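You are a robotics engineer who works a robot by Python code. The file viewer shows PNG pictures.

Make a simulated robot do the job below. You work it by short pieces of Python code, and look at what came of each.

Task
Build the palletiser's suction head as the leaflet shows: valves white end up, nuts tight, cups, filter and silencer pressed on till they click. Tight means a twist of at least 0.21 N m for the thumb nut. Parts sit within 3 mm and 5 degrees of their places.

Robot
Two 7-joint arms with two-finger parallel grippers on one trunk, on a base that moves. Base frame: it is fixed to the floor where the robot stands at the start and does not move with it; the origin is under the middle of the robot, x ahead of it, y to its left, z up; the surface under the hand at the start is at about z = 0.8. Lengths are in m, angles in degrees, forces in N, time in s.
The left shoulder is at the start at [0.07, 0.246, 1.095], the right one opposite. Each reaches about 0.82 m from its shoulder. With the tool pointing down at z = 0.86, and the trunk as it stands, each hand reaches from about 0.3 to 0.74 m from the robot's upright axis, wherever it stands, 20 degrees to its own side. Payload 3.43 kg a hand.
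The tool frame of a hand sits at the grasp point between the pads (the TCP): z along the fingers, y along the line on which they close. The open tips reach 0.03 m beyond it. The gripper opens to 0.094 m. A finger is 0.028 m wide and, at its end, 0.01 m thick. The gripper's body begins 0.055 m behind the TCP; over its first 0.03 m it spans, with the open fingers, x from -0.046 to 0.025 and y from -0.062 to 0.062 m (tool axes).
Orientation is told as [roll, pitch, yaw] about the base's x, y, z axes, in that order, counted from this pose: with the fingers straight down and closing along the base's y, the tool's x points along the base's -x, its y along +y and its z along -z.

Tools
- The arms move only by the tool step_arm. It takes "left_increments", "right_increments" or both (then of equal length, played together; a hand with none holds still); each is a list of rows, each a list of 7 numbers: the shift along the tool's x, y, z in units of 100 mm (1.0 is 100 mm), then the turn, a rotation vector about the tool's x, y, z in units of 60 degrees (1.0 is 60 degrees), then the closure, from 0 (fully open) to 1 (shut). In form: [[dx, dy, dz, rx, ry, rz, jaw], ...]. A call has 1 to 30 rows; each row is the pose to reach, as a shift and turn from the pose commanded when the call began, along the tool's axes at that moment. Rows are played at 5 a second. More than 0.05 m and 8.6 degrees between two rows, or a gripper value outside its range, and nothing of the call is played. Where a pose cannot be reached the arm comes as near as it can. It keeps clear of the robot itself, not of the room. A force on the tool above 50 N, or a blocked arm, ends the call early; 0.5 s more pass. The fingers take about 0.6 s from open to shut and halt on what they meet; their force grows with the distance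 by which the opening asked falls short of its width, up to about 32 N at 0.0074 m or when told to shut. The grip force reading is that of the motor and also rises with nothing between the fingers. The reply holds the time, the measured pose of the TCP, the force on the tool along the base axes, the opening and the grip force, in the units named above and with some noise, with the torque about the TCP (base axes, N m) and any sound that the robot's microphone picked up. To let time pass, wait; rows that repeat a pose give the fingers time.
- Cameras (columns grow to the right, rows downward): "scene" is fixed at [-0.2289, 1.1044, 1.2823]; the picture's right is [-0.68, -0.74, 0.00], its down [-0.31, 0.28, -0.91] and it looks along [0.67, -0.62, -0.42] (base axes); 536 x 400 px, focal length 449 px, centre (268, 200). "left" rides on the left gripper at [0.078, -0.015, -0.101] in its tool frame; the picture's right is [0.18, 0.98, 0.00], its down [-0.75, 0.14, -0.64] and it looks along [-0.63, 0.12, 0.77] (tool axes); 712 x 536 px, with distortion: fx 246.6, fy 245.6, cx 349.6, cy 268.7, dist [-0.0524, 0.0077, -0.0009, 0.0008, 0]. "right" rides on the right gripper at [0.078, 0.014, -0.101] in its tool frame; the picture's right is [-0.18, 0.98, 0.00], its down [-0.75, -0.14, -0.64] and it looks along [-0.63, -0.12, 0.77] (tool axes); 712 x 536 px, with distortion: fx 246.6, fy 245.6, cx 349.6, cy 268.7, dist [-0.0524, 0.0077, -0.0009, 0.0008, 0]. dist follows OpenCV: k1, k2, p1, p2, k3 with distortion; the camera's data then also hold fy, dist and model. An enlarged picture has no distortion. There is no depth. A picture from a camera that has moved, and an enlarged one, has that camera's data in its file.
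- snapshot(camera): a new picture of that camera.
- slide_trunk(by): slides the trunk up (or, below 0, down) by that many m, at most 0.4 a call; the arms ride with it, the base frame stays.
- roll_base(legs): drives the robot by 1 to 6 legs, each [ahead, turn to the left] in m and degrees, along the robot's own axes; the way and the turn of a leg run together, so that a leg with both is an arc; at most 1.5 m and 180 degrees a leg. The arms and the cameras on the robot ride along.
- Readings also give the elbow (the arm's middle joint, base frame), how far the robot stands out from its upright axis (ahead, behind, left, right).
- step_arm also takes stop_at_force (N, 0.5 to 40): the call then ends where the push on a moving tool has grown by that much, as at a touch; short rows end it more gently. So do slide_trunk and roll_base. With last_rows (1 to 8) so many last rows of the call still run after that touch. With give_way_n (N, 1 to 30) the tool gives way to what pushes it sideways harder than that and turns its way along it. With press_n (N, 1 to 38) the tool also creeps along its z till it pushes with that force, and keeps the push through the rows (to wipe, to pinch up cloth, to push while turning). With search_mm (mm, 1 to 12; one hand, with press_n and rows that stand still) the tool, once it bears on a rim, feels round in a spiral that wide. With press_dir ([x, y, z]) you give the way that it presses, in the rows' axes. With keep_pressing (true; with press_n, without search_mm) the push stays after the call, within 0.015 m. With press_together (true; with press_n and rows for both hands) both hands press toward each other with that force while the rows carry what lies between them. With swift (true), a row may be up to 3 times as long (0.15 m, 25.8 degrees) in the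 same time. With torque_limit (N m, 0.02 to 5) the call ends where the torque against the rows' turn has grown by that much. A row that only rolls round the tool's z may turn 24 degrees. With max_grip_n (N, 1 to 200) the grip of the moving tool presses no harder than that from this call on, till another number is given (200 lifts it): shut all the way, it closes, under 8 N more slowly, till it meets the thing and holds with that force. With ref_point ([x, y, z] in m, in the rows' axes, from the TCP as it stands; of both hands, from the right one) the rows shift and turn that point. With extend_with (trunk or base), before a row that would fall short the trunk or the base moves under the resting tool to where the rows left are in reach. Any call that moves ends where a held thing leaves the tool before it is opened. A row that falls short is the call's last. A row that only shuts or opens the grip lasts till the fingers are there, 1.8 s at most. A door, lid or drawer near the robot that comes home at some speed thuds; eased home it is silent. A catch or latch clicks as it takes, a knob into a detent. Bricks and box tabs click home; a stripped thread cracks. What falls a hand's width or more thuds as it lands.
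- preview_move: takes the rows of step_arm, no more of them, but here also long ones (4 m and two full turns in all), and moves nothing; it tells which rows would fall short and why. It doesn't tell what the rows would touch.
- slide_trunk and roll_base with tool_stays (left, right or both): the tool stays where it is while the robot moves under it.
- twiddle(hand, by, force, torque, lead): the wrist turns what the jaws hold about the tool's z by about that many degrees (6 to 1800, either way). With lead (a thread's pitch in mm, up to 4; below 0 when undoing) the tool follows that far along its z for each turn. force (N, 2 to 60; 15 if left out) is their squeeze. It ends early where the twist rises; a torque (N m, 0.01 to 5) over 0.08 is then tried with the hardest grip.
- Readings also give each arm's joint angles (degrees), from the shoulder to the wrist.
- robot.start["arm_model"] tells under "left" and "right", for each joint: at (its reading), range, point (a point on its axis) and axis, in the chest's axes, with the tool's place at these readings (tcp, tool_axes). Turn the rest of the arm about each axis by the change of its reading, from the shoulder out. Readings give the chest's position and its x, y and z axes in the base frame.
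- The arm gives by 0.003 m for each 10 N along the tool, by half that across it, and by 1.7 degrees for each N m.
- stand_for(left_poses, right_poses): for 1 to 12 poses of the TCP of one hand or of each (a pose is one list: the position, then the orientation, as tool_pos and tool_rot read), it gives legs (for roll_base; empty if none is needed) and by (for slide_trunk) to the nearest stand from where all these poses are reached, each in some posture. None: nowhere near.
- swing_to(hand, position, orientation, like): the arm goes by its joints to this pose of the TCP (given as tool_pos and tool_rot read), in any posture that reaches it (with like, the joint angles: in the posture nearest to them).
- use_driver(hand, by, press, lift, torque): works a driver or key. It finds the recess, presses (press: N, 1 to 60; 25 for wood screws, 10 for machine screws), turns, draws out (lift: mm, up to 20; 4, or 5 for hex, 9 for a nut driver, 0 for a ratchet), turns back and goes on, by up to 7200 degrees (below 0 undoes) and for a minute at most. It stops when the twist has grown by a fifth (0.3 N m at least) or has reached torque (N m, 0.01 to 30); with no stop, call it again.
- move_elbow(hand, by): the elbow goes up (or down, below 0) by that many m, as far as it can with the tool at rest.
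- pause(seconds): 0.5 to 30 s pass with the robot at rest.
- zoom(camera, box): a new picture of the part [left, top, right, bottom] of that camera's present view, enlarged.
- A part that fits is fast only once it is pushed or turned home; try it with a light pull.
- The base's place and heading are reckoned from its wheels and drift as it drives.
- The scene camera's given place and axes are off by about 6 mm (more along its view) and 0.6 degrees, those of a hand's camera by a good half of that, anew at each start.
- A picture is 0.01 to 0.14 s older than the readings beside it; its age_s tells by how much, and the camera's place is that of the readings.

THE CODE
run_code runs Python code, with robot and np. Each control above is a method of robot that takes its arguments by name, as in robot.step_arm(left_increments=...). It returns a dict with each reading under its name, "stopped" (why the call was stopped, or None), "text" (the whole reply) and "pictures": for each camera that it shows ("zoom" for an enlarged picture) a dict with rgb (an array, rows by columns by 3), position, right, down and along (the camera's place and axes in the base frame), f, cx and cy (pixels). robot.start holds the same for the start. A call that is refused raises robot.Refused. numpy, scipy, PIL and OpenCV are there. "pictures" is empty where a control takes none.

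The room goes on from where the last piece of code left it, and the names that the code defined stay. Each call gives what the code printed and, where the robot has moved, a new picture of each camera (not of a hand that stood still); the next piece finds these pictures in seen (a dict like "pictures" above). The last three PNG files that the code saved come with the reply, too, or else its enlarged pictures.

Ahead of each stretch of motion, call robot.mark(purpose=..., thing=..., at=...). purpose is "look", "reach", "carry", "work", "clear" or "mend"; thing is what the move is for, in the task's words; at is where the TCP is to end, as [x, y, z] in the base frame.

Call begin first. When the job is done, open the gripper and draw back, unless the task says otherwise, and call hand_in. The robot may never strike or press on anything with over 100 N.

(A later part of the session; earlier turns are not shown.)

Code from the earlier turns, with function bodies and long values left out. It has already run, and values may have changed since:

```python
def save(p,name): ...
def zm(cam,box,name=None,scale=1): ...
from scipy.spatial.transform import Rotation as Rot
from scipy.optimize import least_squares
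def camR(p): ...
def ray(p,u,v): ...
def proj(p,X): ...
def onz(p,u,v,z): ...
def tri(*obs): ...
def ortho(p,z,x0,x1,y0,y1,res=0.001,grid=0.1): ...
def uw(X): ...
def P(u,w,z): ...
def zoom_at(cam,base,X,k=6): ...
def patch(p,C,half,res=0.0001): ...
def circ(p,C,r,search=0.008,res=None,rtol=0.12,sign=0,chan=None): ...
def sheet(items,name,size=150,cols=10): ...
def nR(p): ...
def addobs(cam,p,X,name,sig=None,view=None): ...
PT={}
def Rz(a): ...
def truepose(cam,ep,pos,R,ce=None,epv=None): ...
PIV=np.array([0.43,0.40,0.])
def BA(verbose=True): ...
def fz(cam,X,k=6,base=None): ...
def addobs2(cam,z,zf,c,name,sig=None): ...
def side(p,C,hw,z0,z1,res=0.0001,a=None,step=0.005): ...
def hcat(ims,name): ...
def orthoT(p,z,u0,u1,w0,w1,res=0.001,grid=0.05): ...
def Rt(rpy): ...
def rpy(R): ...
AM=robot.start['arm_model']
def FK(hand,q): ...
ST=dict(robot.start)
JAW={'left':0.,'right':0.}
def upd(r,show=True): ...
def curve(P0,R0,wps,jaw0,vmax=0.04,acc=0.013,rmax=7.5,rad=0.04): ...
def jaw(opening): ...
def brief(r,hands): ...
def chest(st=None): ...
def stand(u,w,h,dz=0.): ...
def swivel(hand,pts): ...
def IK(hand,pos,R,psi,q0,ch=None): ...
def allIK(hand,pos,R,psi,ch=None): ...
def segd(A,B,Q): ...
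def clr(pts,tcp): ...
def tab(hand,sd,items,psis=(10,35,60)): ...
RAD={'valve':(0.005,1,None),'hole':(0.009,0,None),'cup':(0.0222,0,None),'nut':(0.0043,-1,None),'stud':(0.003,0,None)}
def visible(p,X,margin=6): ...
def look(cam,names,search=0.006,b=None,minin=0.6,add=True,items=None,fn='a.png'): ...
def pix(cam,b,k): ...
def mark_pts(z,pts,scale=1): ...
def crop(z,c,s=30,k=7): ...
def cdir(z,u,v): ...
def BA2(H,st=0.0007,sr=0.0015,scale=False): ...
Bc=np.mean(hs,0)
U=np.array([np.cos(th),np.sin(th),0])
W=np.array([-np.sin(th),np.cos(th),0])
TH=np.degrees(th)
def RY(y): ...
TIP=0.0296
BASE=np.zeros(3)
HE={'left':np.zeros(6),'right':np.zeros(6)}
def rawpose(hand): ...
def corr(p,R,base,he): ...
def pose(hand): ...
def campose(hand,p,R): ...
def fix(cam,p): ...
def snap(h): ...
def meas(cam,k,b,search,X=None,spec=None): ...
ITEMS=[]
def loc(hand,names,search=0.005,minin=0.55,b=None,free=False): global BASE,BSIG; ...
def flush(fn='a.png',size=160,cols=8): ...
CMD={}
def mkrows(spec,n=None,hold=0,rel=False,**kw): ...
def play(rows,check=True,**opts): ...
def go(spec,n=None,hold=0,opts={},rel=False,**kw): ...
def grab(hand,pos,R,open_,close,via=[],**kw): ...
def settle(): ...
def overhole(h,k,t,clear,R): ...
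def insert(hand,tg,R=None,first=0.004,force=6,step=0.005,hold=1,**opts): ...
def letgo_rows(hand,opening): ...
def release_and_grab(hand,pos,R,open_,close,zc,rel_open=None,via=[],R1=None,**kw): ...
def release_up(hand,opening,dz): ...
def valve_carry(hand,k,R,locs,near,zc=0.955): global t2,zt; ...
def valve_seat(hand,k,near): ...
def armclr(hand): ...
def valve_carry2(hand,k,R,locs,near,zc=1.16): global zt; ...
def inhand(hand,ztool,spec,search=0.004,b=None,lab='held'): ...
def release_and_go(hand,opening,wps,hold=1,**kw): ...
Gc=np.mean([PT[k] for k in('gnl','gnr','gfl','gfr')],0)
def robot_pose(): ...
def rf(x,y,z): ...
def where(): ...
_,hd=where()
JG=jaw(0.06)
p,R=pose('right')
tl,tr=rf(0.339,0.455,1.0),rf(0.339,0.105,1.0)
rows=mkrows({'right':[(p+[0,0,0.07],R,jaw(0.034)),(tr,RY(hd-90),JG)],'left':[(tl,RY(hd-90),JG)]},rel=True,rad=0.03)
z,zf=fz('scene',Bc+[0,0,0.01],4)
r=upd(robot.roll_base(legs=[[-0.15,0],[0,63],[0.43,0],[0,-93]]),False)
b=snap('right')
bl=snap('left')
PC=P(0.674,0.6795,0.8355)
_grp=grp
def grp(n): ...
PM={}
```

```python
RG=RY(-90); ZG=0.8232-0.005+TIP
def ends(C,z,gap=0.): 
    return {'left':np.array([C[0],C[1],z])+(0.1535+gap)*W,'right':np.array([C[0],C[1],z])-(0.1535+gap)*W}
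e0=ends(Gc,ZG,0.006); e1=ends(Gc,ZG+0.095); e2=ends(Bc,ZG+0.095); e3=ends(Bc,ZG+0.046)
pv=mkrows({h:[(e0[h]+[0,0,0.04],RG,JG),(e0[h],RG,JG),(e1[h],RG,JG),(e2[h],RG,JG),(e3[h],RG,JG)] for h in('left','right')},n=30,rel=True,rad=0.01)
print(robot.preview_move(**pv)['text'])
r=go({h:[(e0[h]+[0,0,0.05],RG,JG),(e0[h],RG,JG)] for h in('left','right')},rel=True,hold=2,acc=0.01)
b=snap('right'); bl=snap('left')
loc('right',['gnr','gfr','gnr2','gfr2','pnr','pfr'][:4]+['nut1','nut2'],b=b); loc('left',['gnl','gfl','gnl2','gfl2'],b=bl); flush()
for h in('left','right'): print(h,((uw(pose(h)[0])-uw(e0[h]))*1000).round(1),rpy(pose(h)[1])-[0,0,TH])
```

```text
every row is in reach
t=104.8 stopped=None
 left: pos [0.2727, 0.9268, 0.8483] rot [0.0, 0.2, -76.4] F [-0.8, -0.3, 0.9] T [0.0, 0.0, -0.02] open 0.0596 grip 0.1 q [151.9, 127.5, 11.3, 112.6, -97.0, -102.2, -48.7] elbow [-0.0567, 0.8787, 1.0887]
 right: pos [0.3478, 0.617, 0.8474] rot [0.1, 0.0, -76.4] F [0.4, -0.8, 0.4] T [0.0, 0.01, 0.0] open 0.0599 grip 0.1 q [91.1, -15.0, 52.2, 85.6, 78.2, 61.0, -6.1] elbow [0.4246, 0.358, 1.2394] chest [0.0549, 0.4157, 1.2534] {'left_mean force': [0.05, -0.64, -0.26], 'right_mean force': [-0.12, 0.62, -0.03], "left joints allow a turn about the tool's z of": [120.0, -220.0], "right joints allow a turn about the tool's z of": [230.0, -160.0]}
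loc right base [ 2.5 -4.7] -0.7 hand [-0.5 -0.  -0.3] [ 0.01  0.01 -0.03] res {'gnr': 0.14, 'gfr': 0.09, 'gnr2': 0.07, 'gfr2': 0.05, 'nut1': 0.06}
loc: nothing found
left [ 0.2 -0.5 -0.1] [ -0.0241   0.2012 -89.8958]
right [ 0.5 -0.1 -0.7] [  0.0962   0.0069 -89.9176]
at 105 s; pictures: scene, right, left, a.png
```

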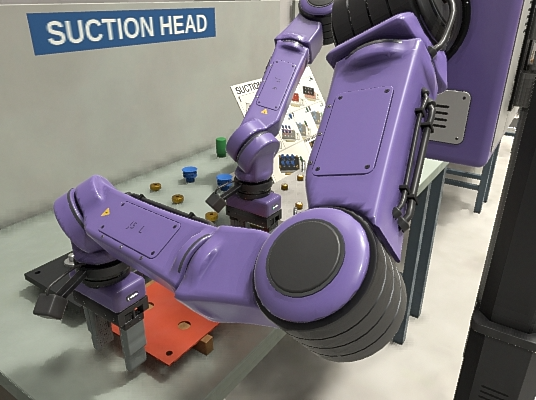

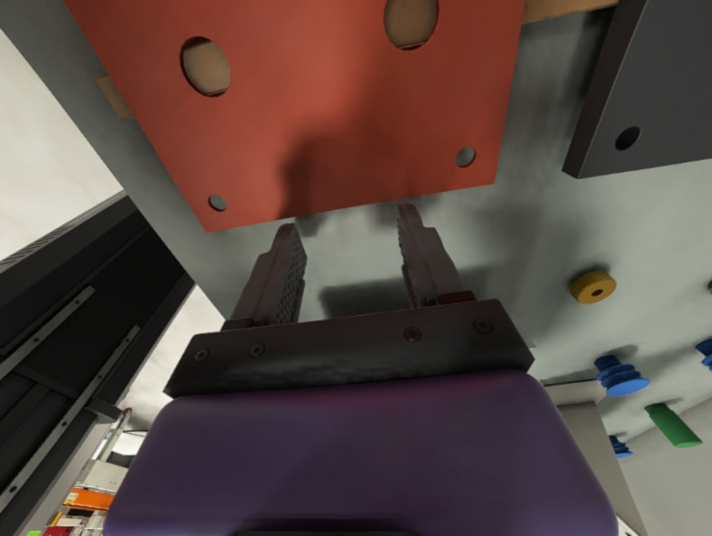

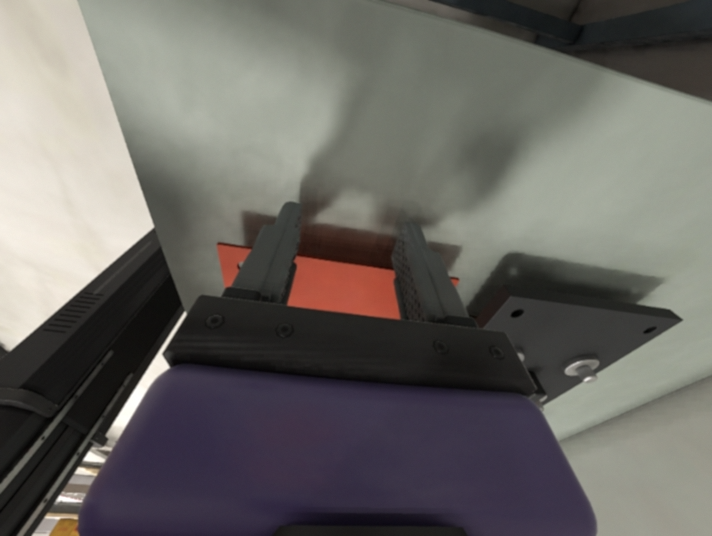

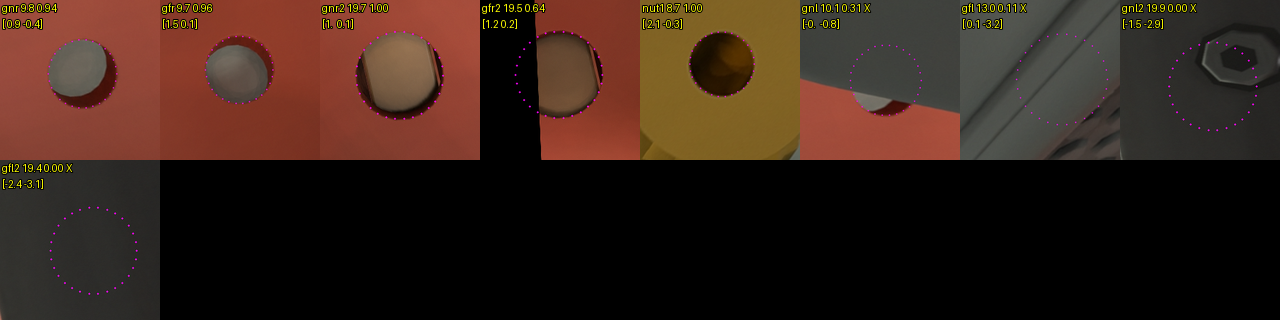

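```python
robot.mark(purpose='reach',thing='gasket',at=[float(x) for x in ends(Gc,ZG)['right']])
e=ends(Gc,ZG,0.001)
r=go({'left':[(e['left'],RG,jaw(0.02))],'right':[(e['right'],RG,JG)]},rel=True,n=3)
def midref():
    pl,_=pose('left'); pr,Rr=pose('right'); return [float(x) for x in Rr.T@((pl+pr)/2-pr)]
rows={h+'_increments':[[0.,0,0,0,0,0,JAW[h]]]*6 for h in('left','right')}
r=play(rows,press_n=12,press_together=True,ref_point=midref()); print(r['text'])
for h in('left','right'): print(h,((uw(pose(h)[0])-uw(ends(Gc,ZG)[h]))*1000).round(1),rpy(pose(h)[1])-[0,0,TH])
```

```text
t=105.8 stopped=None
 left: pos [0.2734, 0.9243, 0.85] rot [0.0, 0.1, -76.4] F [-0.5, 1.1, -1.4] T [0.03, -0.03, 0.0] open 0.0196 grip 0.1 q [152.0, 127.3, 10.8, 113.1, -97.0, -102.2, -47.9] elbow [-0.0561, 0.8818, 1.0891]
 right: pos [0.3457, 0.6203, 0.8497] rot [0.1, -0.1, -76.4] F [0.3, -0.1, 0.2] T [0.02, -0.02, 0.05] open 0.0599 grip 0.0 q [91.1, -15.6, 52.5, 85.0, 78.4, 61.4, -6.2] elbow [0.4252, 0.365, 1.241] chest [0.0549, 0.4158, 1.2535] {"left joints allow a turn about the tool's z of": [120.0, -220.0], "right joints allow a turn about the tool's z of": [230.0, -160.0]}
t=107.1 stopped=None
 left: pos [0.2734, 0.9225, 0.8499] rot [-0.1, 1.0, -76.5] F [-2.3, 13.0, 2.9] T [0.28, 0.03, -0.01] open 0.0197 grip 0.4 q [151.9, 126.8, 10.3, 113.8, -97.7, -102.2, -46.7] elbow [-0.055, 0.8816, 1.0895]
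 right: pos [0.3446, 0.6241, 0.8494] rot [0.1, -0.7, -76.5] F [1.2, -11.8, 3.4] T [-0.23, -0.16, 0.04] open 0.0598 grip 0.1 q [90.8, -16.4, 52.5, 83.7, 78.9, 62.4, -7.2] elbow [0.4213, 0.3666, 1.2419] chest [0.0545, 0.4155, 1.2535] {'left_mean force': [-2.41, 9.95, 0.98], 'right_mean force': [2.02, -9.14, 2.26], "left joints allow a turn about the tool's z of": [120.0, -220.0], "right joints allow a turn about the tool's z of": [230.0, -160.0]}
clock: 107.1
left_tool_pos: [0.2734, 0.9225, 0.8499]
left_tool_rot: [-0.1, 1.0, -76.5]
left_ft_force: [-2.3, 13.0, 2.9]
left_mean force: [-2.41, 9.95, 0.98]
left_ft_torque: [0.28, 0.03, -0.01]
left_opening: 0.0197
left_gripper_force: 0.4
left_joint angles: [151.9, 126.8, 10.3, 113.8, -97.7, -102.2, -46.7]
left_elbow: [-0.055, 0.8816, 1.0895]
right_tool_pos: [0.3446, 0.6241, 0.8494]
right_tool_rot: [0.1, -0.7, -76.5]
right_ft_force: [1.2, -11.8, 3.4]
right_mean force: [2.02, -9.14, 2.26]
right_ft_torque: [-0.23, -0.16, 0.04]
right_opening: 0.0598
right_gripper_force: 0.1
right_joint angles: [90.8, -16.4, 52.5, 83.7, 78.9, 62.4, -7.2]
right_elbow: [0.4213, 0.3666, 1.2419]
left joints allow a turn about the tool's z of: [120.0, -220.0]
right joints allow a turn about the tool's z of: [230.0, -160.0]
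trunk travel left (down, up): [-0.834, 0.006]
robot x, y, heading: [0.0544, 0.4175, 15.0]
stands out: [0.41, 0.272, 0.555, 0.314]
chest position: [0.0545, 0.4155, 1.2535]
chest axes: [[0.9649, 0.2625, 0.0003], [-0.2625, 0.9649, -0.0002], [-0.0003, 0.0001, 1.0]]
left [-0.1  1.2  1.5] [ -0.1241   1.0012 -89.9961]
right [-0.9  1.6  1.3] [  0.0962  -0.6931 -90.0176]
at 107 s; pictures: scene, right, left
```

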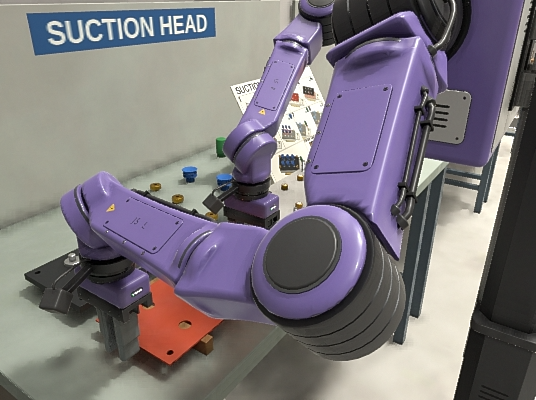

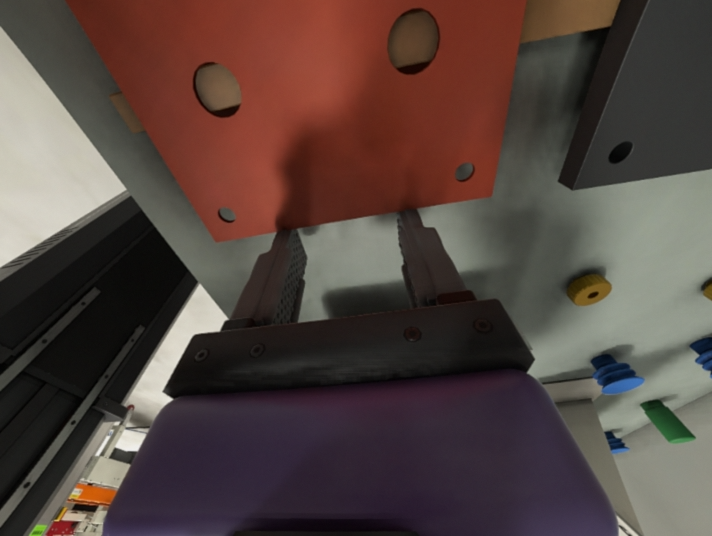

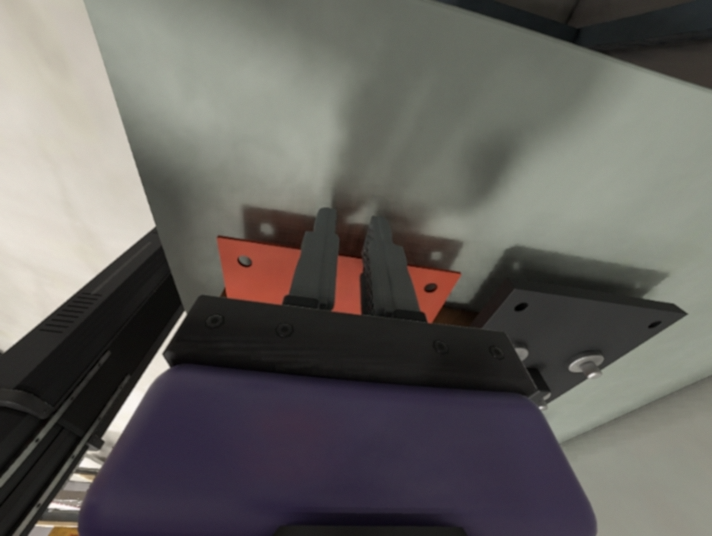

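```python
def both(dl,dr=None,via=None,hold=2,force=12,opts={},rot=None,**kw):
    dr=dl if dr is None else dr; spec={}
    for h,d in(('left',dl),('right',dr)):
        p,R=pose(h); spec[h]=[(p+np.array(x),R,JAW[h]) for x in (via or [])]+[(p+np.array(d),R,JAW[h])]
    rows=mkrows(spec,rel=True,hold=hold,**kw)
    return play(rows,press_n=force,press_together=True,ref_point=midref(),**opts)
GL={'gnl':(-.064,.124),'gnr':(-.064,-.124),'gfr':(.064,-.124),'gfl':(.064,.124),'gnr2':(-.04,-.07),'gfr2':(.04,-.07),'gnl2':(-.04,.07),'gfl2':(.04,.07)}
def gasket_fit(guess,cams={'right':['gnr','gfr','gnr2','gfr2'],'left':['gnl','gfl']},bs=None,search=0.004):
    """guess: centre (3), yaw/roll/pitch start at 0; returns centre, rotation"""
    ms=[]
    for cam,ks in cams.items():
        b=(bs or {}).get(cam) or snap(cam); bf=fix(cam,b)
        for k in ks:
            X=guess+GL[k][0]*U+GL[k][1]*W; m=meas(cam,k,b,search,X=X)
            if m is None: continue
            ok=m['inl']>0.55; ITEMS.append((f"{cam} {k} {m['r']*2000:.1f} {m['inl']:.2f}{'' if ok else ' X'}\n{((m['c']-m['X'])[:2]*1000).round(1)}",m['dbg']))
            if ok: ms.append((k,bf['position'],(m['c']-bf['position'])/np.linalg.norm(m['c']-bf['position'])))
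    def pts(x,k): return x[:3]+Rot.from_rotvec(x[3]*U+x[4]*W+[0,0,x[5]]).apply(GL[k][0]*U+GL[k][1]*W)
    def f(x): return np.r_[np.ravel([np.cross(pts(x,k)-o,d)/0.0003 for k,o,d in ms]),x[3:]/0.03,(x[2]-guess[2])/0.005]
    s=least_squares(f,np.r_[guess,0,0,0],x_scale=0.001); x=s.x
    print('gasket centre',uw(x[:3]).round(4),'tilt about u,w / yaw',np.degrees(x[3:]).round(2),'cost',round(s.cost,1),len(ms))
    return x[:3],{k:pts(x,k) for k in GL}
robot.mark(purpose='carry',thing='gasket',at=[float(x) for x in ends(Bc,ZG+0.046)['right']])
r=both([0,0,0.03],acc=0.004,vmax=0.015)
b=snap('right'); loc('right',['nut1','nut2','pnr','cupB'][:2]+['cupB'],b=b)
c,G=gasket_fit(Gc+[0,0,0.03]+0.0015*W,bs={'right':b}); flush()
```

```text
t=108.9 stopped=None
 left: pos [0.2745, 0.9222, 0.8786] rot [-0.3, 1.0, -76.5] F [-2.8, 11.2, -1.5] T [0.24, 0.13, 0.03] open 0.0198 grip 0.6 q [149.1, 123.0, 14.4, 117.3, -92.2, -104.7, -43.3] elbow [-0.056, 0.8936, 1.1093]
 right: pos [0.3446, 0.6218, 0.8779] rot [-0.1, -0.8, -76.4] F [1.6, -12.2, -0.7] T [-0.24, -0.12, 0.06] open 0.0598 grip 0.1 q [94.6, -14.8, 55.3, 87.2, 80.1, 64.7, -7.7] elbow [0.4263, 0.3618, 1.2618] chest [0.0549, 0.4146, 1.2539] {'left_mean force': [-2.61, 11.6, -0.34], 'right_mean force': [2.31, -11.73, -0.76], "left joints allow a turn about the tool's z of": [120.0, -210.0], "right joints allow a turn about the tool's z of": [230.0, -160.0]}
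loc right base [ 2.5 -4.3] -0.71 hand [ 0.   0.4 -0.5] [ 0.01  0.02 -0.  ] res {'nut1': 0.22, 'nut2': 0.16}
gasket centre [0.4788 0.6776 0.8537] tilt about u,w / yaw [-0.31  0.41 -0.18] cost 10.5 6
at 109 s; pictures: scene, right, left, a.png
```

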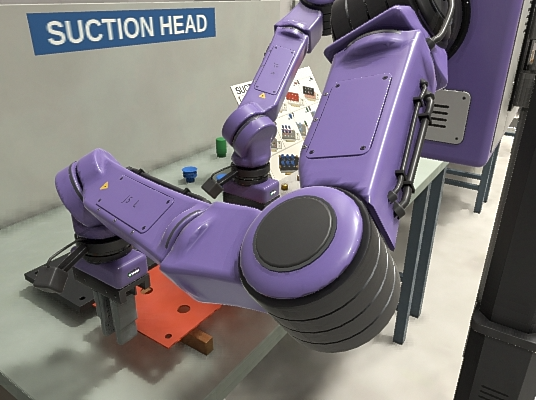

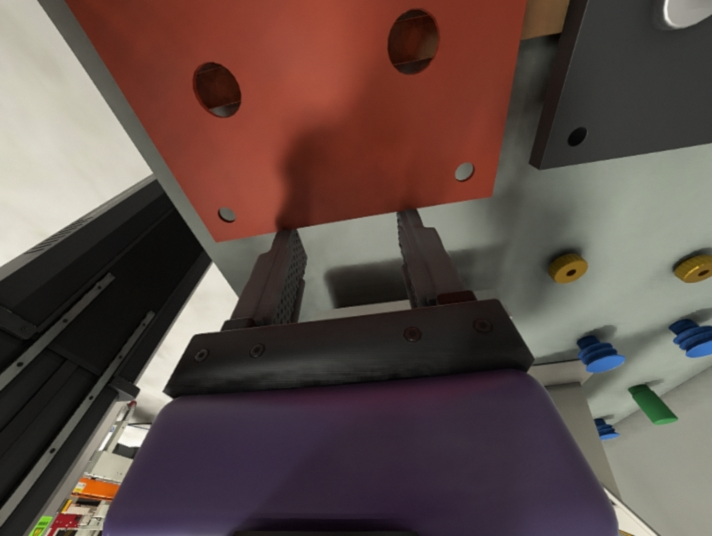

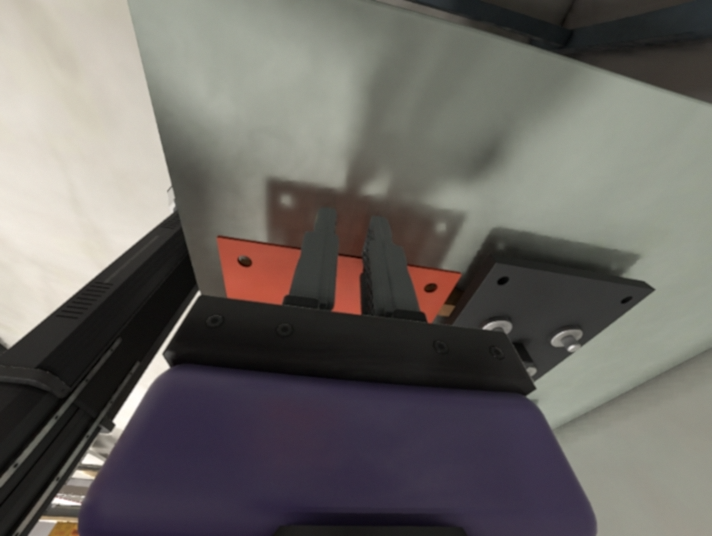

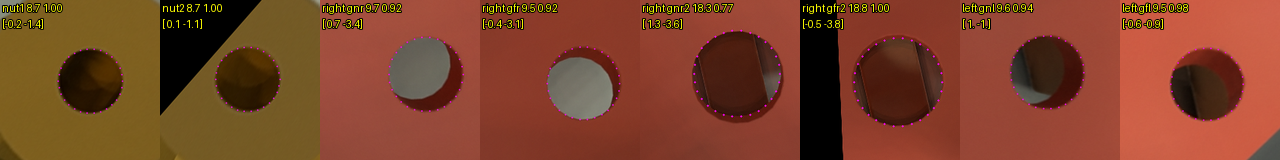

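```python
def both(dl,dr=None,via=None,hold=2,force=12,opts={},yaw=0.,n=None,**kw):
    dr=dl if dr is None else dr; rows={}; C={}
    for h,d in(('left',dl),('right',dr)):
        C[h]=curve(np.zeros(3),RG,[(np.array(x),RG,JAW[h]) for x in (via or [])]+[(np.array(d,float),RG,JAW[h])],JAW[h],**kw)
    N=n or max(c[1] for c in C.values())
    for h in C:
        rr=[[*map(float,RG.T@C[h][0](i/N)[0]/0.1),0.,0.,float(-yaw*i/N/60),float(JAW[h])] for i in range(1,N+1)]; rows[h+'_increments']=rr+[rr[-1]]*hold
    return play(rows,press_n=force,press_together=True,ref_point=midref(),**opts)
tgt=np.array([Bc[0],Bc[1],0.8907+0.012+0.0025]); d=tgt-c; print(d)
r=both(d,via=[[0,0,0.068],[d[0],d[1],0.068]],acc=0.006,vmax=0.03,rad=0.03)
for h in('left','right'): print(h,uw(pose(h)[0]).round(4),rpy(pose(h)[1])-[0,0,TH])
```

```text
[ 0.1128 -0.3621  0.0515]
t=111.3 stopped=None
 left: pos [0.3128, 0.7991, 0.947] rot [0.1, -0.1, -76.5] F [-0.2, 0.6, -0.1] T [0.01, -0.01, -0.01] open 0.0198 grip 0.0 q [170.6, 121.4, -5.6, 132.5, -80.5, -123.5, -10.3] elbow [-0.0035, 0.9092, 1.0972]
 right: pos [0.3857, 0.489, 0.9475] rot [-0.1, 0.2, -76.4] F [0.7, 0.1, -0.6] T [-0.01, 0.01, -0.03] open 0.0599 grip 0.0 q [109.3, 13.3, 54.0, 118.2, 76.6, 63.0, -7.8] elbow [0.4665, 0.2258, 1.3329] chest [0.0545, 0.4141, 1.254] {'left hand out of reach, approached as far as the arm can': 'row 9 (row 9: joint 1 at its end (1 is at the shoulder); short by 0.006 m and 0.0 degrees)', "left joints allow a turn about the tool's z of": [170.0, -180.0], "right joints allow a turn about the tool's z of": [260.0, -160.0]}
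left [0.4884 0.7055 0.9464] [  0.0759  -0.0988 -90.0049]
right [0.4871 0.3874 0.947 ] [ -0.1158   0.2138 -89.8978]
at 111 s; pictures: scene, right, left
```

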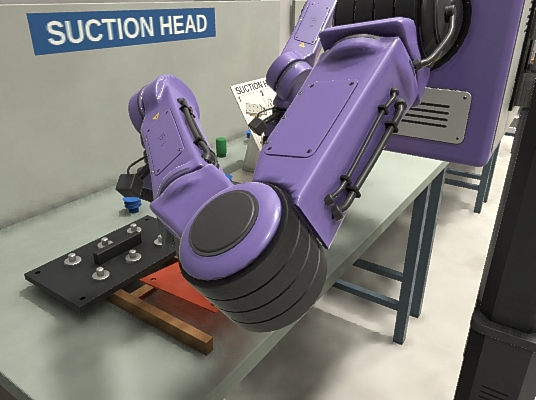

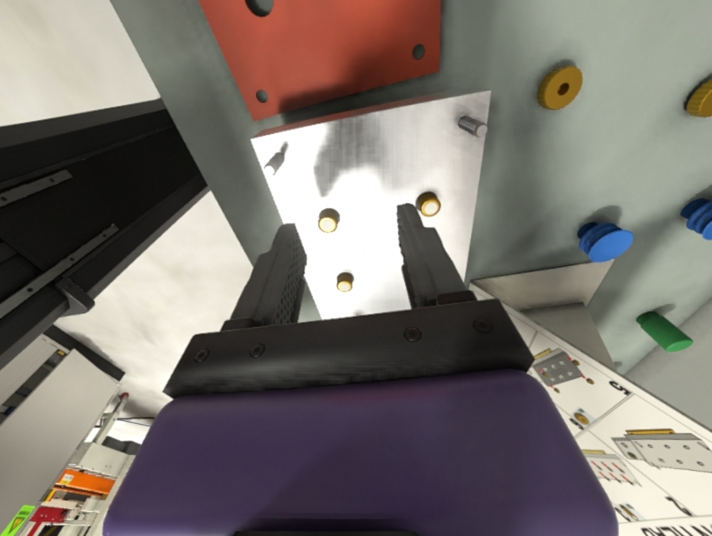

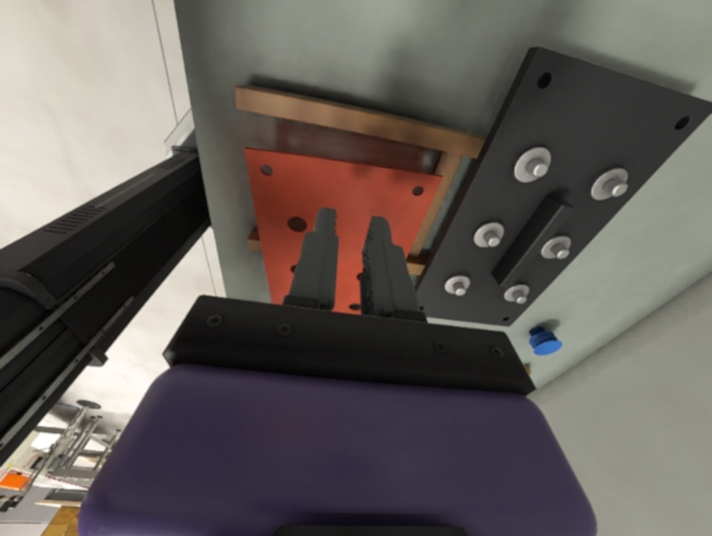

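```python
settle(); b=snap('right'); bl=snap('left')
loc('right',['nut1','cupC','cupB','v3','v4','v2'],b=b); 
for k in('pnl','pfl','pnr','pfr'): pass
loc('left',['pnl','pfl','cupA'],b=bl); flush()
bf,blf=fix('right',b),fix('left',bl)
obs=[(bf,262,96,(-.064,-.124)),(bf,419,51,(.064,-.124)),(bf,260,4,(-.04,-.07)),(blf,266,170,(-.064,.124)),(blf,418,190,(.064,.124)),(blf,297,224,(-.04,.07))]
def gp(x,l): return x[:3]+Rot.from_rotvec(x[3]*U+x[4]*W+[0,0,x[5]]).apply(l[0]*U+l[1]*W)
s=least_squares(lambda x:np.ravel([proj(p,gp(x,l))-[u,v_] for p,u,v_,l in obs]),np.r_[P(0.49,0.55,0.82),0.1,0,0],x_scale=0.001); GX=s.x
print(uw(GX[:3]),np.degrees(GX[3:]),s.fun.round(1))
for l in((-.08,-.14),(.08,-.14),(-.08,.14),(.08,.14)): print(l,uw(gp(GX,l)))
zm('right',[180,0,500,240],'b.png',1.5); zm('scene',[90,240,290,390],'c.png',2)
print(swivel('left',FK('left',ST['left_joint angles'])[2]))
```

```text
loc right base [ 2.9 -4.5] -0.71 hand [ 0.4 -0.2  0.4] [ 0.01 -0.03 -0.  ] res {'nut1': 0.24, 'cupC': 0.14, 'v4': 0.11}
loc left base [ 3.1 -5.2] -0.73 hand [ 0.1 -0.6 -0.9] [ 0.    0.07 -0.02] res {'pnl': 0.13, 'pfl': 0.08, 'cupA': 0.26}
[0.4871 0.5843 0.8206] [ 8.767  -0.2351  2.6811] [ 1.8  1.2 -0.9  1.6  0.1 -3.8  0.9  0.4 -2.8  0.7 -0.1  0.2]
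(-0.08, -0.14) [0.4137 0.4424 0.7986]
(0.08, -0.14) [0.5736 0.4498 0.7998]
(-0.08, 0.14) [0.4006 0.7188 0.8413]
(0.08, 0.14) [0.5604 0.7262 0.8425]
117.36147882912556
at 112 s; pictures: scene, a.png, b.png, c.png
```

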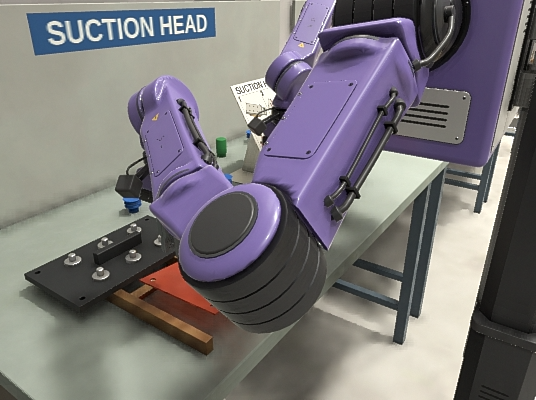

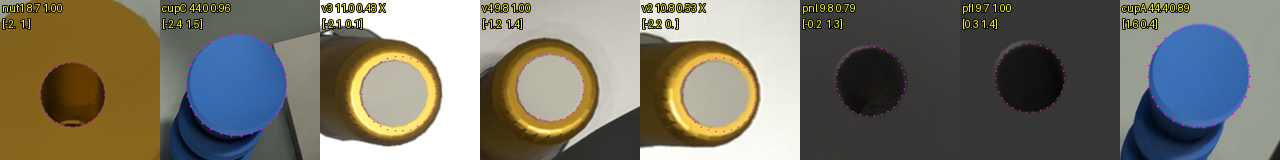

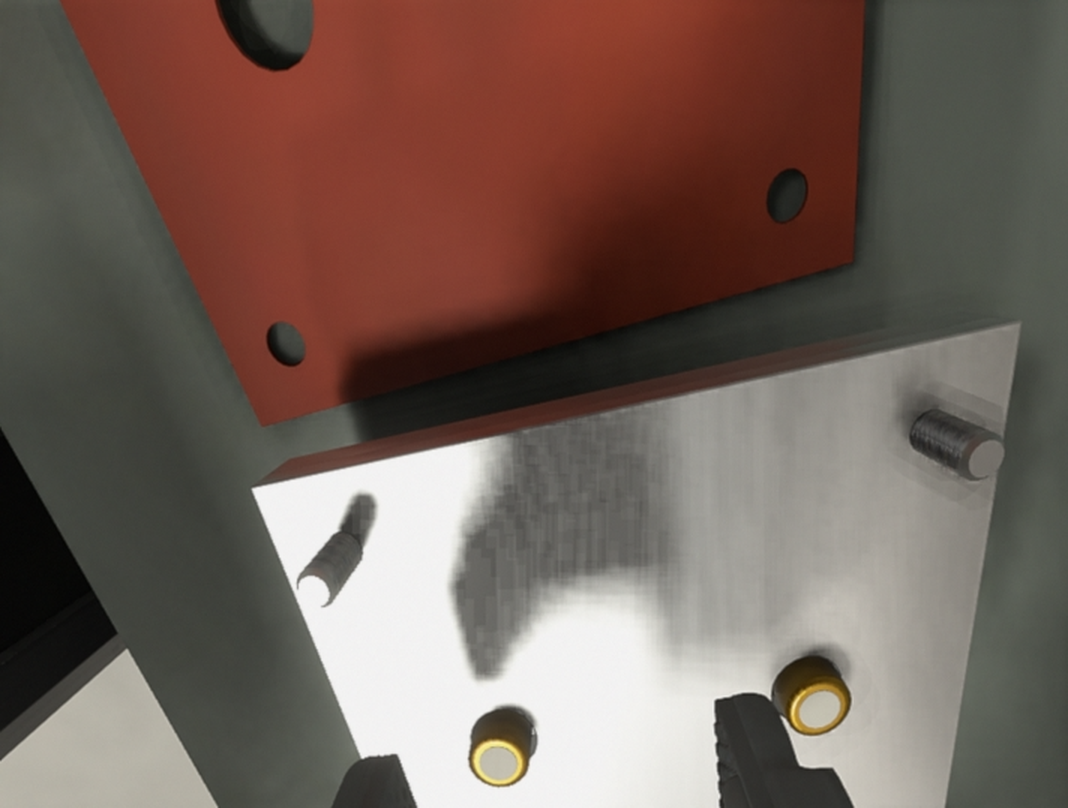

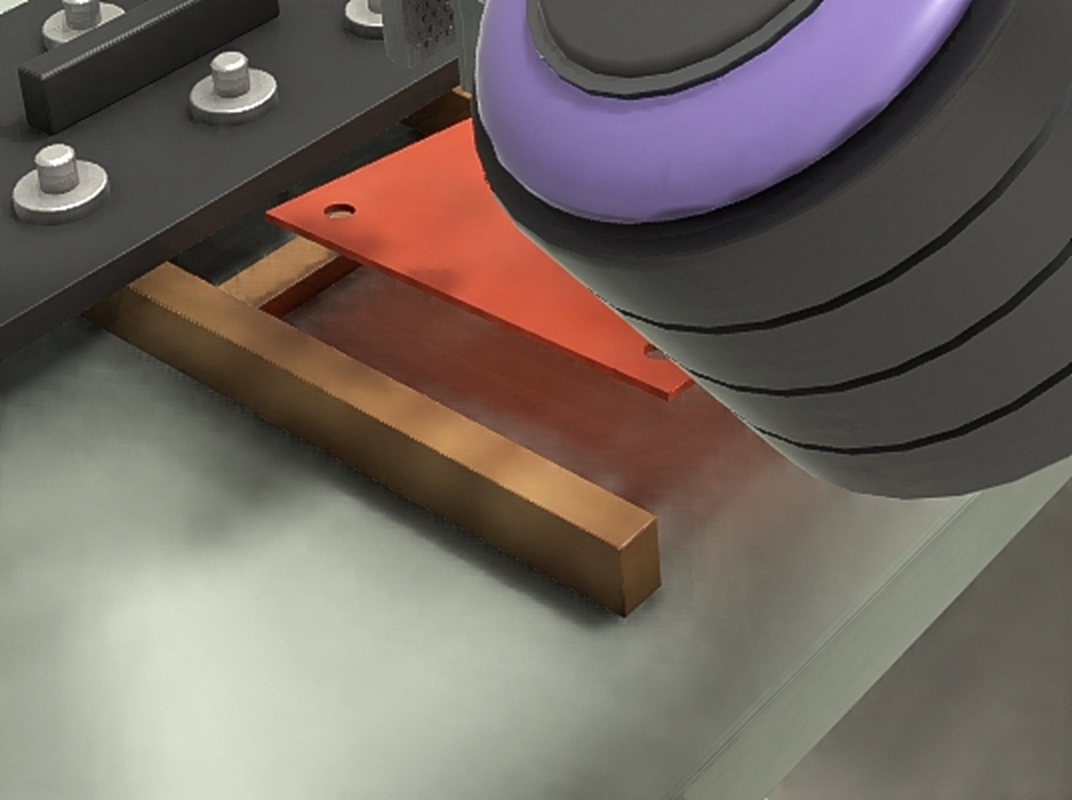

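```python
GL.update({'gnm2':(-.04,0),'gfm2':(.04,0)})
def gasket_fit2(x0,cams,search=0.004,sig=(0.03,0.005)):
    ms=[]
    for cam,ks in cams.items():
        b=snap(cam); bf=fix(cam,b)
        for k in ks:
            X=gp(x0,GL[k]); m=meas(cam,k,b,search,X=X)
            if m is None: continue
            ok=m['inl']>0.5 and abs(m['r']-(0.00975 if k[-1]=='2' else 0.0048))<0.00045; ITEMS.append((f"{cam} {k} {m['r']*2000:.1f} {m['inl']:.2f}{'' if ok else ' X'}\n{((m['c']-m['X'])[:2]*1000).round(1)}",m['dbg']))
            if ok: ms.append((k,bf['position'],(m['c']-bf['position'])/np.linalg.norm(m['c']-bf['position'])))
    def f(x): return np.r_[np.ravel([np.cross(gp(x,GL[k])-o,d)/0.0003 for k,o,d in ms]),(x[3:]-x0[3:])/sig[0],(x[2]-x0[2])/sig[1]]
    s=least_squares(f,x0,x_scale=0.001); x=s.x
    print('gasket centre',uw(x[:3]).round(4),'tilt about u,w / yaw',np.degrees(x[3:]).round(2),'cost',round(s.cost,1),len(ms)); return x
GX=gasket_fit2(GX,{'right':['gnr','gfr'],'left':['gnl','gfl','gnl2'],'scene':['gfl']}); flush()
for l in((-.08,-.14),(.08,-.14),(-.08,.14),(.08,.14),(-.04,.07),(.04,.07)): print(l,uw(gp(GX,l)))
def hookpose(C,yaw,tilt=25):
    Wd=Rz(np.radians(yaw))@W; Ud=Rz(np.radians(yaw))@U
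    R=Rot.from_rotvec(-Ud*np.radians(tilt)).as_matrix()@RY(-90+yaw); return np.array(C)-R@[0.0135,0,TIP],R
Hc=gp(GX,(0,.07)); gy=np.degrees(GX[5])
ph,Rh=hookpose(Hc+0.004*W+[0,0,0.035],gy); print(uw(ph),rpy(Rh),'tool z',uw(Rh[:,2]))
q0=np.array(ST['left_joint angles']); c_,Q_=chest()
def rawp(p,R,hand='left'):
    Q=Rz(BASE[2]); return Q.T@(p-HE[hand][:3]-PIV-[BASE[0],BASE[1],0])+PIV,Q.T@Rot.from_rotvec(-HE[hand][3:]).as_matrix()@R
for psi in(25,45):
    q1,e,ps,pts=IK('left',*rawp(ph,Rh),psi,[130,45,15,110,-60,-60,-20]); print(psi,q1.round(0),e)
    for s in np.linspace(0,1,7):
        t,R,pts=FK('left',q0+(q1-q0)*s); print('   ',uw(Q_@t+c_).round(3),(rpy(Q_@R)-[0,0,TH]).round(0),uw(Q_@pts[3]+c_).round(2))
def simik(hand,q,poses):
    q=np.array(q,float); c,Q=chest(); out=[]
    for p,R in poses:
        p=Q.T@(p-c); R=Q.T@R
        for it in range(4):
            t,Rr,_=FK(hand,q); e=np.r_[p-t,Rot.from_matrix(R@Rr.T).as_rotvec()]; Jm=np.zeros((6,7))
            for j in range(7):
                dq=q.copy(); dq[j]+=0.01; t2_,R2_,_=FK(hand,dq); Jm[:,j]=np.r_[t2_-t,Rot.from_matrix(R2_@Rr.T).as_rotvec()]/0.01
            q=q+np.linalg.pinv(Jm)@e
        out.append(q.copy())
    return np.array(out)
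A=np.array([0.2745,0.9222,0.8786]); B=np.array([0.3128,0.7991,0.947]); Rr_=Rt([0,0,-76.5])
print(simik('left',[149.1,123,14.4,117.3,-92.2,-104.7,-43.3],[(A+[0,0,0.068*s],Rr_) for s in np.linspace(0,1,5)]+[(A+[0,0,.068]+(B-A-[0,0,.068])*s,Rr_) for s in np.linspace(0,1,10)])[-1])
A=np.array([0.3446,0.6218,0.8779]); B=np.array([0.3857,0.489,0.9475])
print(simik('right',[94.6,-14.8,55.3,87.2,80.1,64.7,-7.7],[(A+[0,0,0.068*s],Rr_) for s in np.linspace(0,1,5)]+[(A+[0,0,.068]+(B-A-[0,0,.068])*s,Rr_) for s in np.linspace(0,1,10)])[-1])
```

```text
gasket centre [0.4869 0.5852 0.8236] tilt about u,w / yaw [ 8.88 -0.06  2.36] cost 0.2 3
(-0.08, -0.14) [0.4127 0.4437 0.8016]
(0.08, -0.14) [0.5726 0.4503 0.8023]
(-0.08, 0.14) [0.4012 0.7201 0.8448]
(0.08, 0.14) [0.561  0.7267 0.8455]
(-0.04, 0.07) [0.444  0.6527 0.8342]
(0.04, 0.07) [0.524  0.656  0.8345]
[0.484  0.6586 0.9019] [  0.     -25.     -74.8447] tool z [ 0.0174 -0.4223 -0.9063]
25 [134.  43.  -3. 126. -18. -15. -96.] 0.015999096676518523
    [0.482 0.71  0.947] [  0.  -0. -89.] [0.2  0.89 1.1 ]
    [0.445 0.695 0.937] [ -8. -11. -95.] [0.2  0.91 1.16]
    [0.421 0.68  0.938] [-13. -22. -95.] [0.21 0.93 1.22]
    [0.416 0.666 0.942] [-15. -29. -92.] [0.24 0.93 1.27]
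    [0.427 0.657 0.939] [-13. -33. -88.] [0.27 0.92 1.32]
    [0.451 0.656 0.926] [ -8. -31. -86.] [0.32 0.89 1.36]
    [0.478 0.665 0.903] [  0. -25. -87.] [0.37 0.85 1.38]
45 [134.  57.   2. 126. -53. -24. -63.] 6.394753044393456e-13
    [0.482 0.71  0.947] [  0.  -0. -89.] [0.2  0.89 1.1 ]
    [0.459 0.707 0.934] [ -5.  -7. -90.] [0.19 0.91 1.15]
    [0.445 0.702 0.928] [ -8. -13. -89.] [0.2  0.93 1.2 ]
    [0.441 0.695 0.924] [ -9. -18. -88.] [0.22 0.93 1.24]
    [0.446 0.686 0.92 ] [ -8. -22. -86.] [0.25 0.93 1.29]
    [0.46  0.676 0.914] [ -5. -24. -86.] [0.29 0.91 1.32]
    [0.478 0.665 0.903] [  0. -25. -87.] [0.33 0.89 1.34]
[ 175.5769  109.7524  -13.6961  132.4008  -81.0886 -110.1399  -12.1695]
[110.0878  12.4208  53.4001 118.1592  77.4594  62.2001  -7.2187]
at 112 s; pictures: a.png
```

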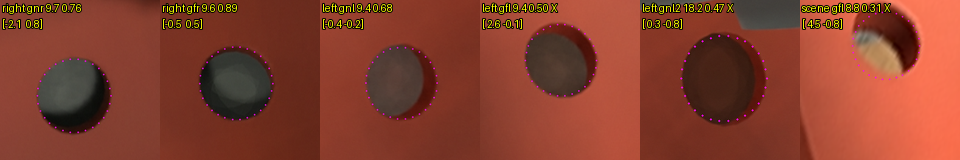

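```python
def dense(hand,P0,R0,wps,n=25,**kw):
    at,_=curve(P0,R0,[(p,R,0) for p,R in wps],0,**kw); out=[]
    for s in np.linspace(0,1,n+1)[1:]:
        p,r,_=at(s); out.append(rawp(p,R0@Rot.from_rotvec(r).as_matrix(),hand))
    return out
def margins(hand,Qs):
    rg=np.array(AM[hand]['range']); m=np.minimum(Qs-rg[:,0],rg[:,1]-Qs).min(0)
    print('  end',Qs[-1].round(0),'psi',round(swivel(hand,FK(hand,Qs[-1])[2])),'margins',m.round(0),'min|q6|',np.abs(Qs[:,5]).min().round(0)); return Qs[-1]
G2=P(0.484,0.645,0.8257)
for psi in(40,55):
    q1,e,ps,pts=IK('left',*rawp(ph,Rh),psi,[130,45,15,110,-60,-60,-20]); print(psi,q1.round(0))
    pe,Re=hookpose(P(0.484,0.72,0.822),0)
    q=margins('left',simik('left',q1,dense('left',ph,Rh,[(ph-[0,0,0.04],Rh),(pe,Re)])))
    eL=ends(G2,ZG)['left']
    q=margins('left',simik('left',q,dense('left',pe,Re,[(pe+[0,0,0.03],Re),(eL+[0,0,0.04],RG),(eL,RG)])))
    eB=ends(Bc,ZG+0.095)['left']
    q=margins('left',simik('left',q,dense('left',eL,RG,[(eL+[0,0,0.095],RG),(eB,RG),(eB-[0,0,0.05],RG)])))
p,R=pose('right'); eR=ends(G2,ZG)['right']; eB=ends(Bc,ZG+0.095)['right']
q=margins('right',simik('right',ST['right_joint angles'],dense('right',p,R,[(eR+[0,0,0.09],RG),(eR,RG)])))
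q=margins('right',simik('right',q,dense('right',eR,RG,[(eR+[0,0,0.095],RG),(eB,RG),(eB-[0,0,0.05],RG)])))
```

```text
40 [134.  52.   0. 126. -45. -20. -72.]
  end [126.  64.   3. 114. -45. -30. -83.] psi 44 margins [ 36.  75. 142.  18. 117. 134.  89.] min|q6| 17.0
  end [125.  31. -13. 116. -59.  -7. -62.] psi 7 margins [ 31.  54. 132.  23. 105. 132.  89.] min|q6| 7.0
  end [128. -19.  25. 114. -31. -17. -24.] psi 9 margins [ 23.   4. 119.  11. 106. 142. 108.] min|q6| 8.0
55 [132.  66.   7. 126. -64. -33. -53.]
  end [122.  75.  12. 114. -58. -39. -71.] psi 56 margins [ 38.  72. 134.  18.  99. 125. 101.] min|q6| 28.0
  end [130.  67.   1. 116. -88. -44. -38.] psi 47 margins [ 24.  66. 135.  23.  76. 115. 101.] min|q6| 39.0
  end [112.   8.  40. 114. -73. -46.  14.] psi 45 margins [ 13.  31. 105.  11.  76. 112. 130.] min|q6| 44.0
  end [ 92. -10.  52.  90.  75.  61.  -5.] psi 62 margins [ 61.  13.  88.  26.  85.  98. 164.] min|q6| 61.0
  end [120.  50.  22. 128.  64.  51. -31.] psi 52 margins [ 41.  13.  88.  11.  84.  97. 137.] min|q6| 51.0
at 112 s; pictures: none, as the robot has not moved
```

```python
def swing(hand,p,R,like):
    pr,Rr=rawp(p,R,hand)
    r=upd(robot.swing_to(hand=hand,position=[float(x) for x in pr],orientation=[float(x) for x in rpy(Rr)],like=[float(x) for x in like]),False); CMD[hand]=(pr,Rr); brief(r,[hand]); return r
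q1,e,ps,pts=IK('left',*rawp(ph,Rh),58,[130,45,15,110,-60,-60,-20]); print(q1.round(0))
robot.mark(purpose='mend',thing='gasket',at=[float(x) for x in ph-[0,0,0.04]])
r=swing('left',ph,Rh,q1); settle(); armclr('left')
bl=snap('left'); loc('left',['pnl','pfl','pnr','nut1','cupA'],b=bl)
GX=gasket_fit2(GX,{'right':['gnr','gfr'],'left':['gnl','gfl','gnl2','gfl2'],'scene':['gfl','gnl','gnl2','gfl2','gnm2','gnr2','gnr']}); flush()
```

```text
[131.  69.   9. 126. -66. -36. -51.]
t=114.5 stopped=None
 left: pos [0.319, 0.7551, 0.9028] rot [0.1, -25.1, -74.1] F [-0.4, 0.4, 0.0] T [-0.02, -0.02, 0.02] open 0.0198 grip 0.1 q [132.3, 66.3, 6.5, 126.1, -64.7, -33.1, -52.4] elbow [0.0939, 0.9534, 1.3128] chest [0.0565, 0.4145, 1.2538] 
left psi 55 elbow [0.303 0.909 1.313] leaflet clearance of axis 0.479
loc left base [ 2.5 -5.7] -0.75 hand [-0.4 -0.4 -1.2] [ 0.04  0.12 -0.06] res {'pnr': 0.27, 'nut1': 0.48, 'cupA': 0.28}
gasket centre [0.4864 0.5848 0.8236] tilt about u,w / yaw [ 8.87 -0.06  2.32] cost 0.0 2
at 115 s; pictures: scene, left, a.png
```

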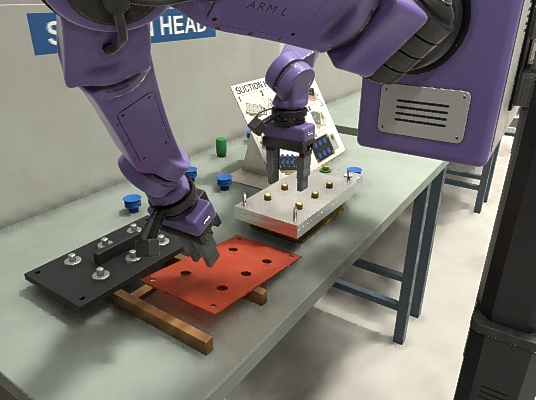

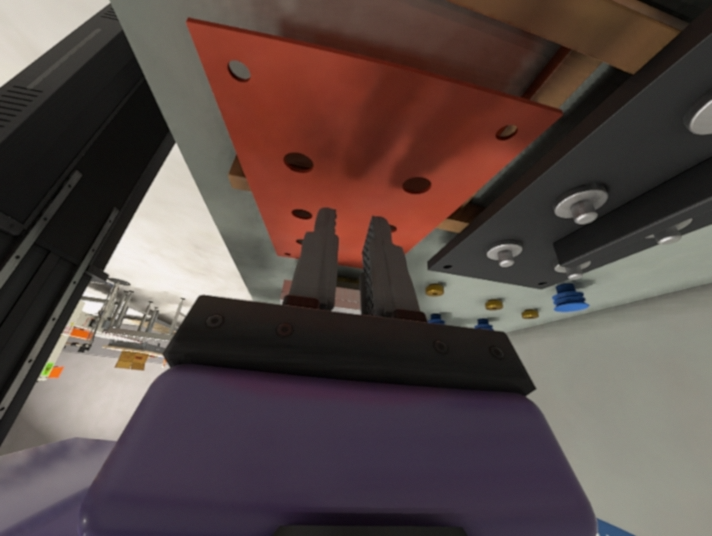

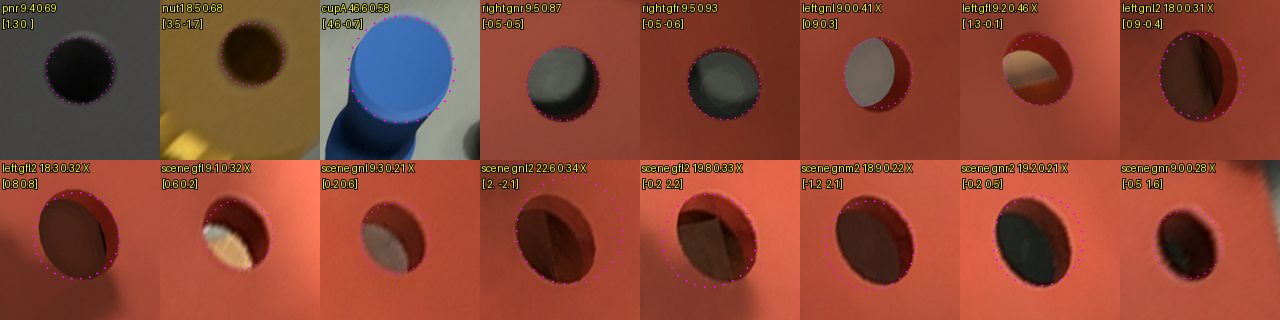

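```python
def meas_t(cam,k,b,search,X,Rp,spec=None):
    """circle on a plane turned by Rp"""
    bf=fix(cam,b)
    if not visible(bf,X): return None
    r_,sg,ch=spec or ((0.0097 if k[-1]=='2' else 0.0048),0,[1,-1,0])
    dist=np.linalg.norm(X-bf['position']); kk=min(6,max(1.5,dist/(r_*1.4+search)/1.8)) if cam!='scene' else 6
    z,zf=fz(cam,X,kk,base=b); q=dict(zf); q['position']=Rp.T@(zf['position']-X)+X; q['right'],q['down'],q['along']=camR(zf)@Rp
    c,rr,inl,dbg=circ(q,X,r_,search=search,sign=sg,chan=ch,rtol=0.03); return dict(k=k,X=X,c=Rp@(c-X)+X,r=rr,inl=inl,dbg=dbg)
def gasket_fit2(x0,cams,search=0.004,sig=(0.03,0.005),spec=None,rad=None):
    ms=[]; Rp=Rot.from_rotvec(x0[3]*U+x0[4]*W).as_matrix()
    for cam,ks in cams.items():
        b=snap(cam); bf=fix(cam,b)
        for k in ks:
            X=gp(x0,GL[k]); m=meas_t(cam,k,b,search,X,Rp,spec)
            if m is None: continue
            ok=m['inl']>0.5 and abs(m['r']-(rad or (0.00975 if k[-1]=='2' else 0.0048)))<0.0004; ITEMS.append((f"{cam} {k} {m['r']*2000:.1f} {m['inl']:.2f}{'' if ok else ' X'}\n{((m['c']-m['X'])[:2]*1000).round(1)}",m['dbg']))
            if ok: ms.append((k,bf['position'],(m['c']-bf['position'])/np.linalg.norm(m['c']-bf['position'])))
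    def f(x): return np.r_[np.ravel([np.cross(gp(x,GL[k])-o,d)/0.0003 for k,o,d in ms]),(x[3:]-x0[3:])/sig[0],(x[2]-x0[2])/sig[1]]
    s=least_squares(f,x0,x_scale=0.001); x=s.x
    print('sheet centre',uw(x[:3]).round(4),'tilt about u,w / yaw',np.degrees(x[3:]).round(2),'cost',round(s.cost,1),len(ms)); return x
GX=gasket_fit2(GX,{'right':['gnr','gfr'],'left':['gnl','gfl','gnl2','gfl2'],'scene':['gfl','gnl','gnl2','gfl2','gnm2','gnr2','gnr']}); flush()
Hc=gp(GX,(0,.07)); gy=np.degrees(GX[5]); print(uw(Hc))
JH=jaw(0.070)
p1,Rh=hookpose(Hc+0.003*W+[0,0,0.012],gy); p2,_=hookpose(Hc+0.003*W+[0,0,-0.0045],gy)
r=go({'left':[(p1,Rh,JH)]},rel=True,n=4)
def corner(): p,R=pose('left'); return p+R@[0.0135,0,TIP]
r=go({'left':[(p2,Rh,JH)]},rel=True,n=4,hold=1,opts=dict(stop_at_force=4))
print('corner - hole',((uw(corner())-uw(Hc))*1000).round(1))
z,zf=fz('left',Hc,2.2); save(z,'b.png'); z,zf=fz('scene',Hc,5); save(z,'c.png')
```

```text
sheet centre [0.4874 0.5853 0.8232] tilt about u,w / yaw [ 9.01 -0.05  2.08] cost 16.0 13
[0.4848 0.6544 0.8341]
t=116.1 stopped=None
 left: pos [0.3191, 0.7512, 0.8797] rot [-0.1, -25.0, -74.6] F [0.2, -0.8, 0.2] T [0.02, -0.01, 0.03] open 0.0693 grip 0.1 q [123.7, 63.9, 11.2, 123.2, -65.6, -29.1, -54.3] elbow [0.1123, 0.9518, 1.3016] chest [0.0566, 0.4144, 1.2538] {"left joints allow a turn about the tool's z of": [120.0, -340.0]}
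t=117.5 stopped=None
 left: pos [0.321, 0.7549, 0.8634] rot [0.1, -25.0, -74.1] F [-0.4, -0.3, -0.6] T [-0.02, 0.01, 0.04] open 0.0693 grip 0.1 q [118.6, 62.7, 13.5, 120.8, -65.7, -26.3, -56.0] elbow [0.1242, 0.9486, 1.2951] chest [0.0566, 0.4144, 1.2538] {"left joints allow a turn about the tool's z of": [120.0, -350.0]}
corner - hole [ 0.8  4.4 -4.5]
at 117 s; pictures: scene, left, a.png, b.png, c.png
```

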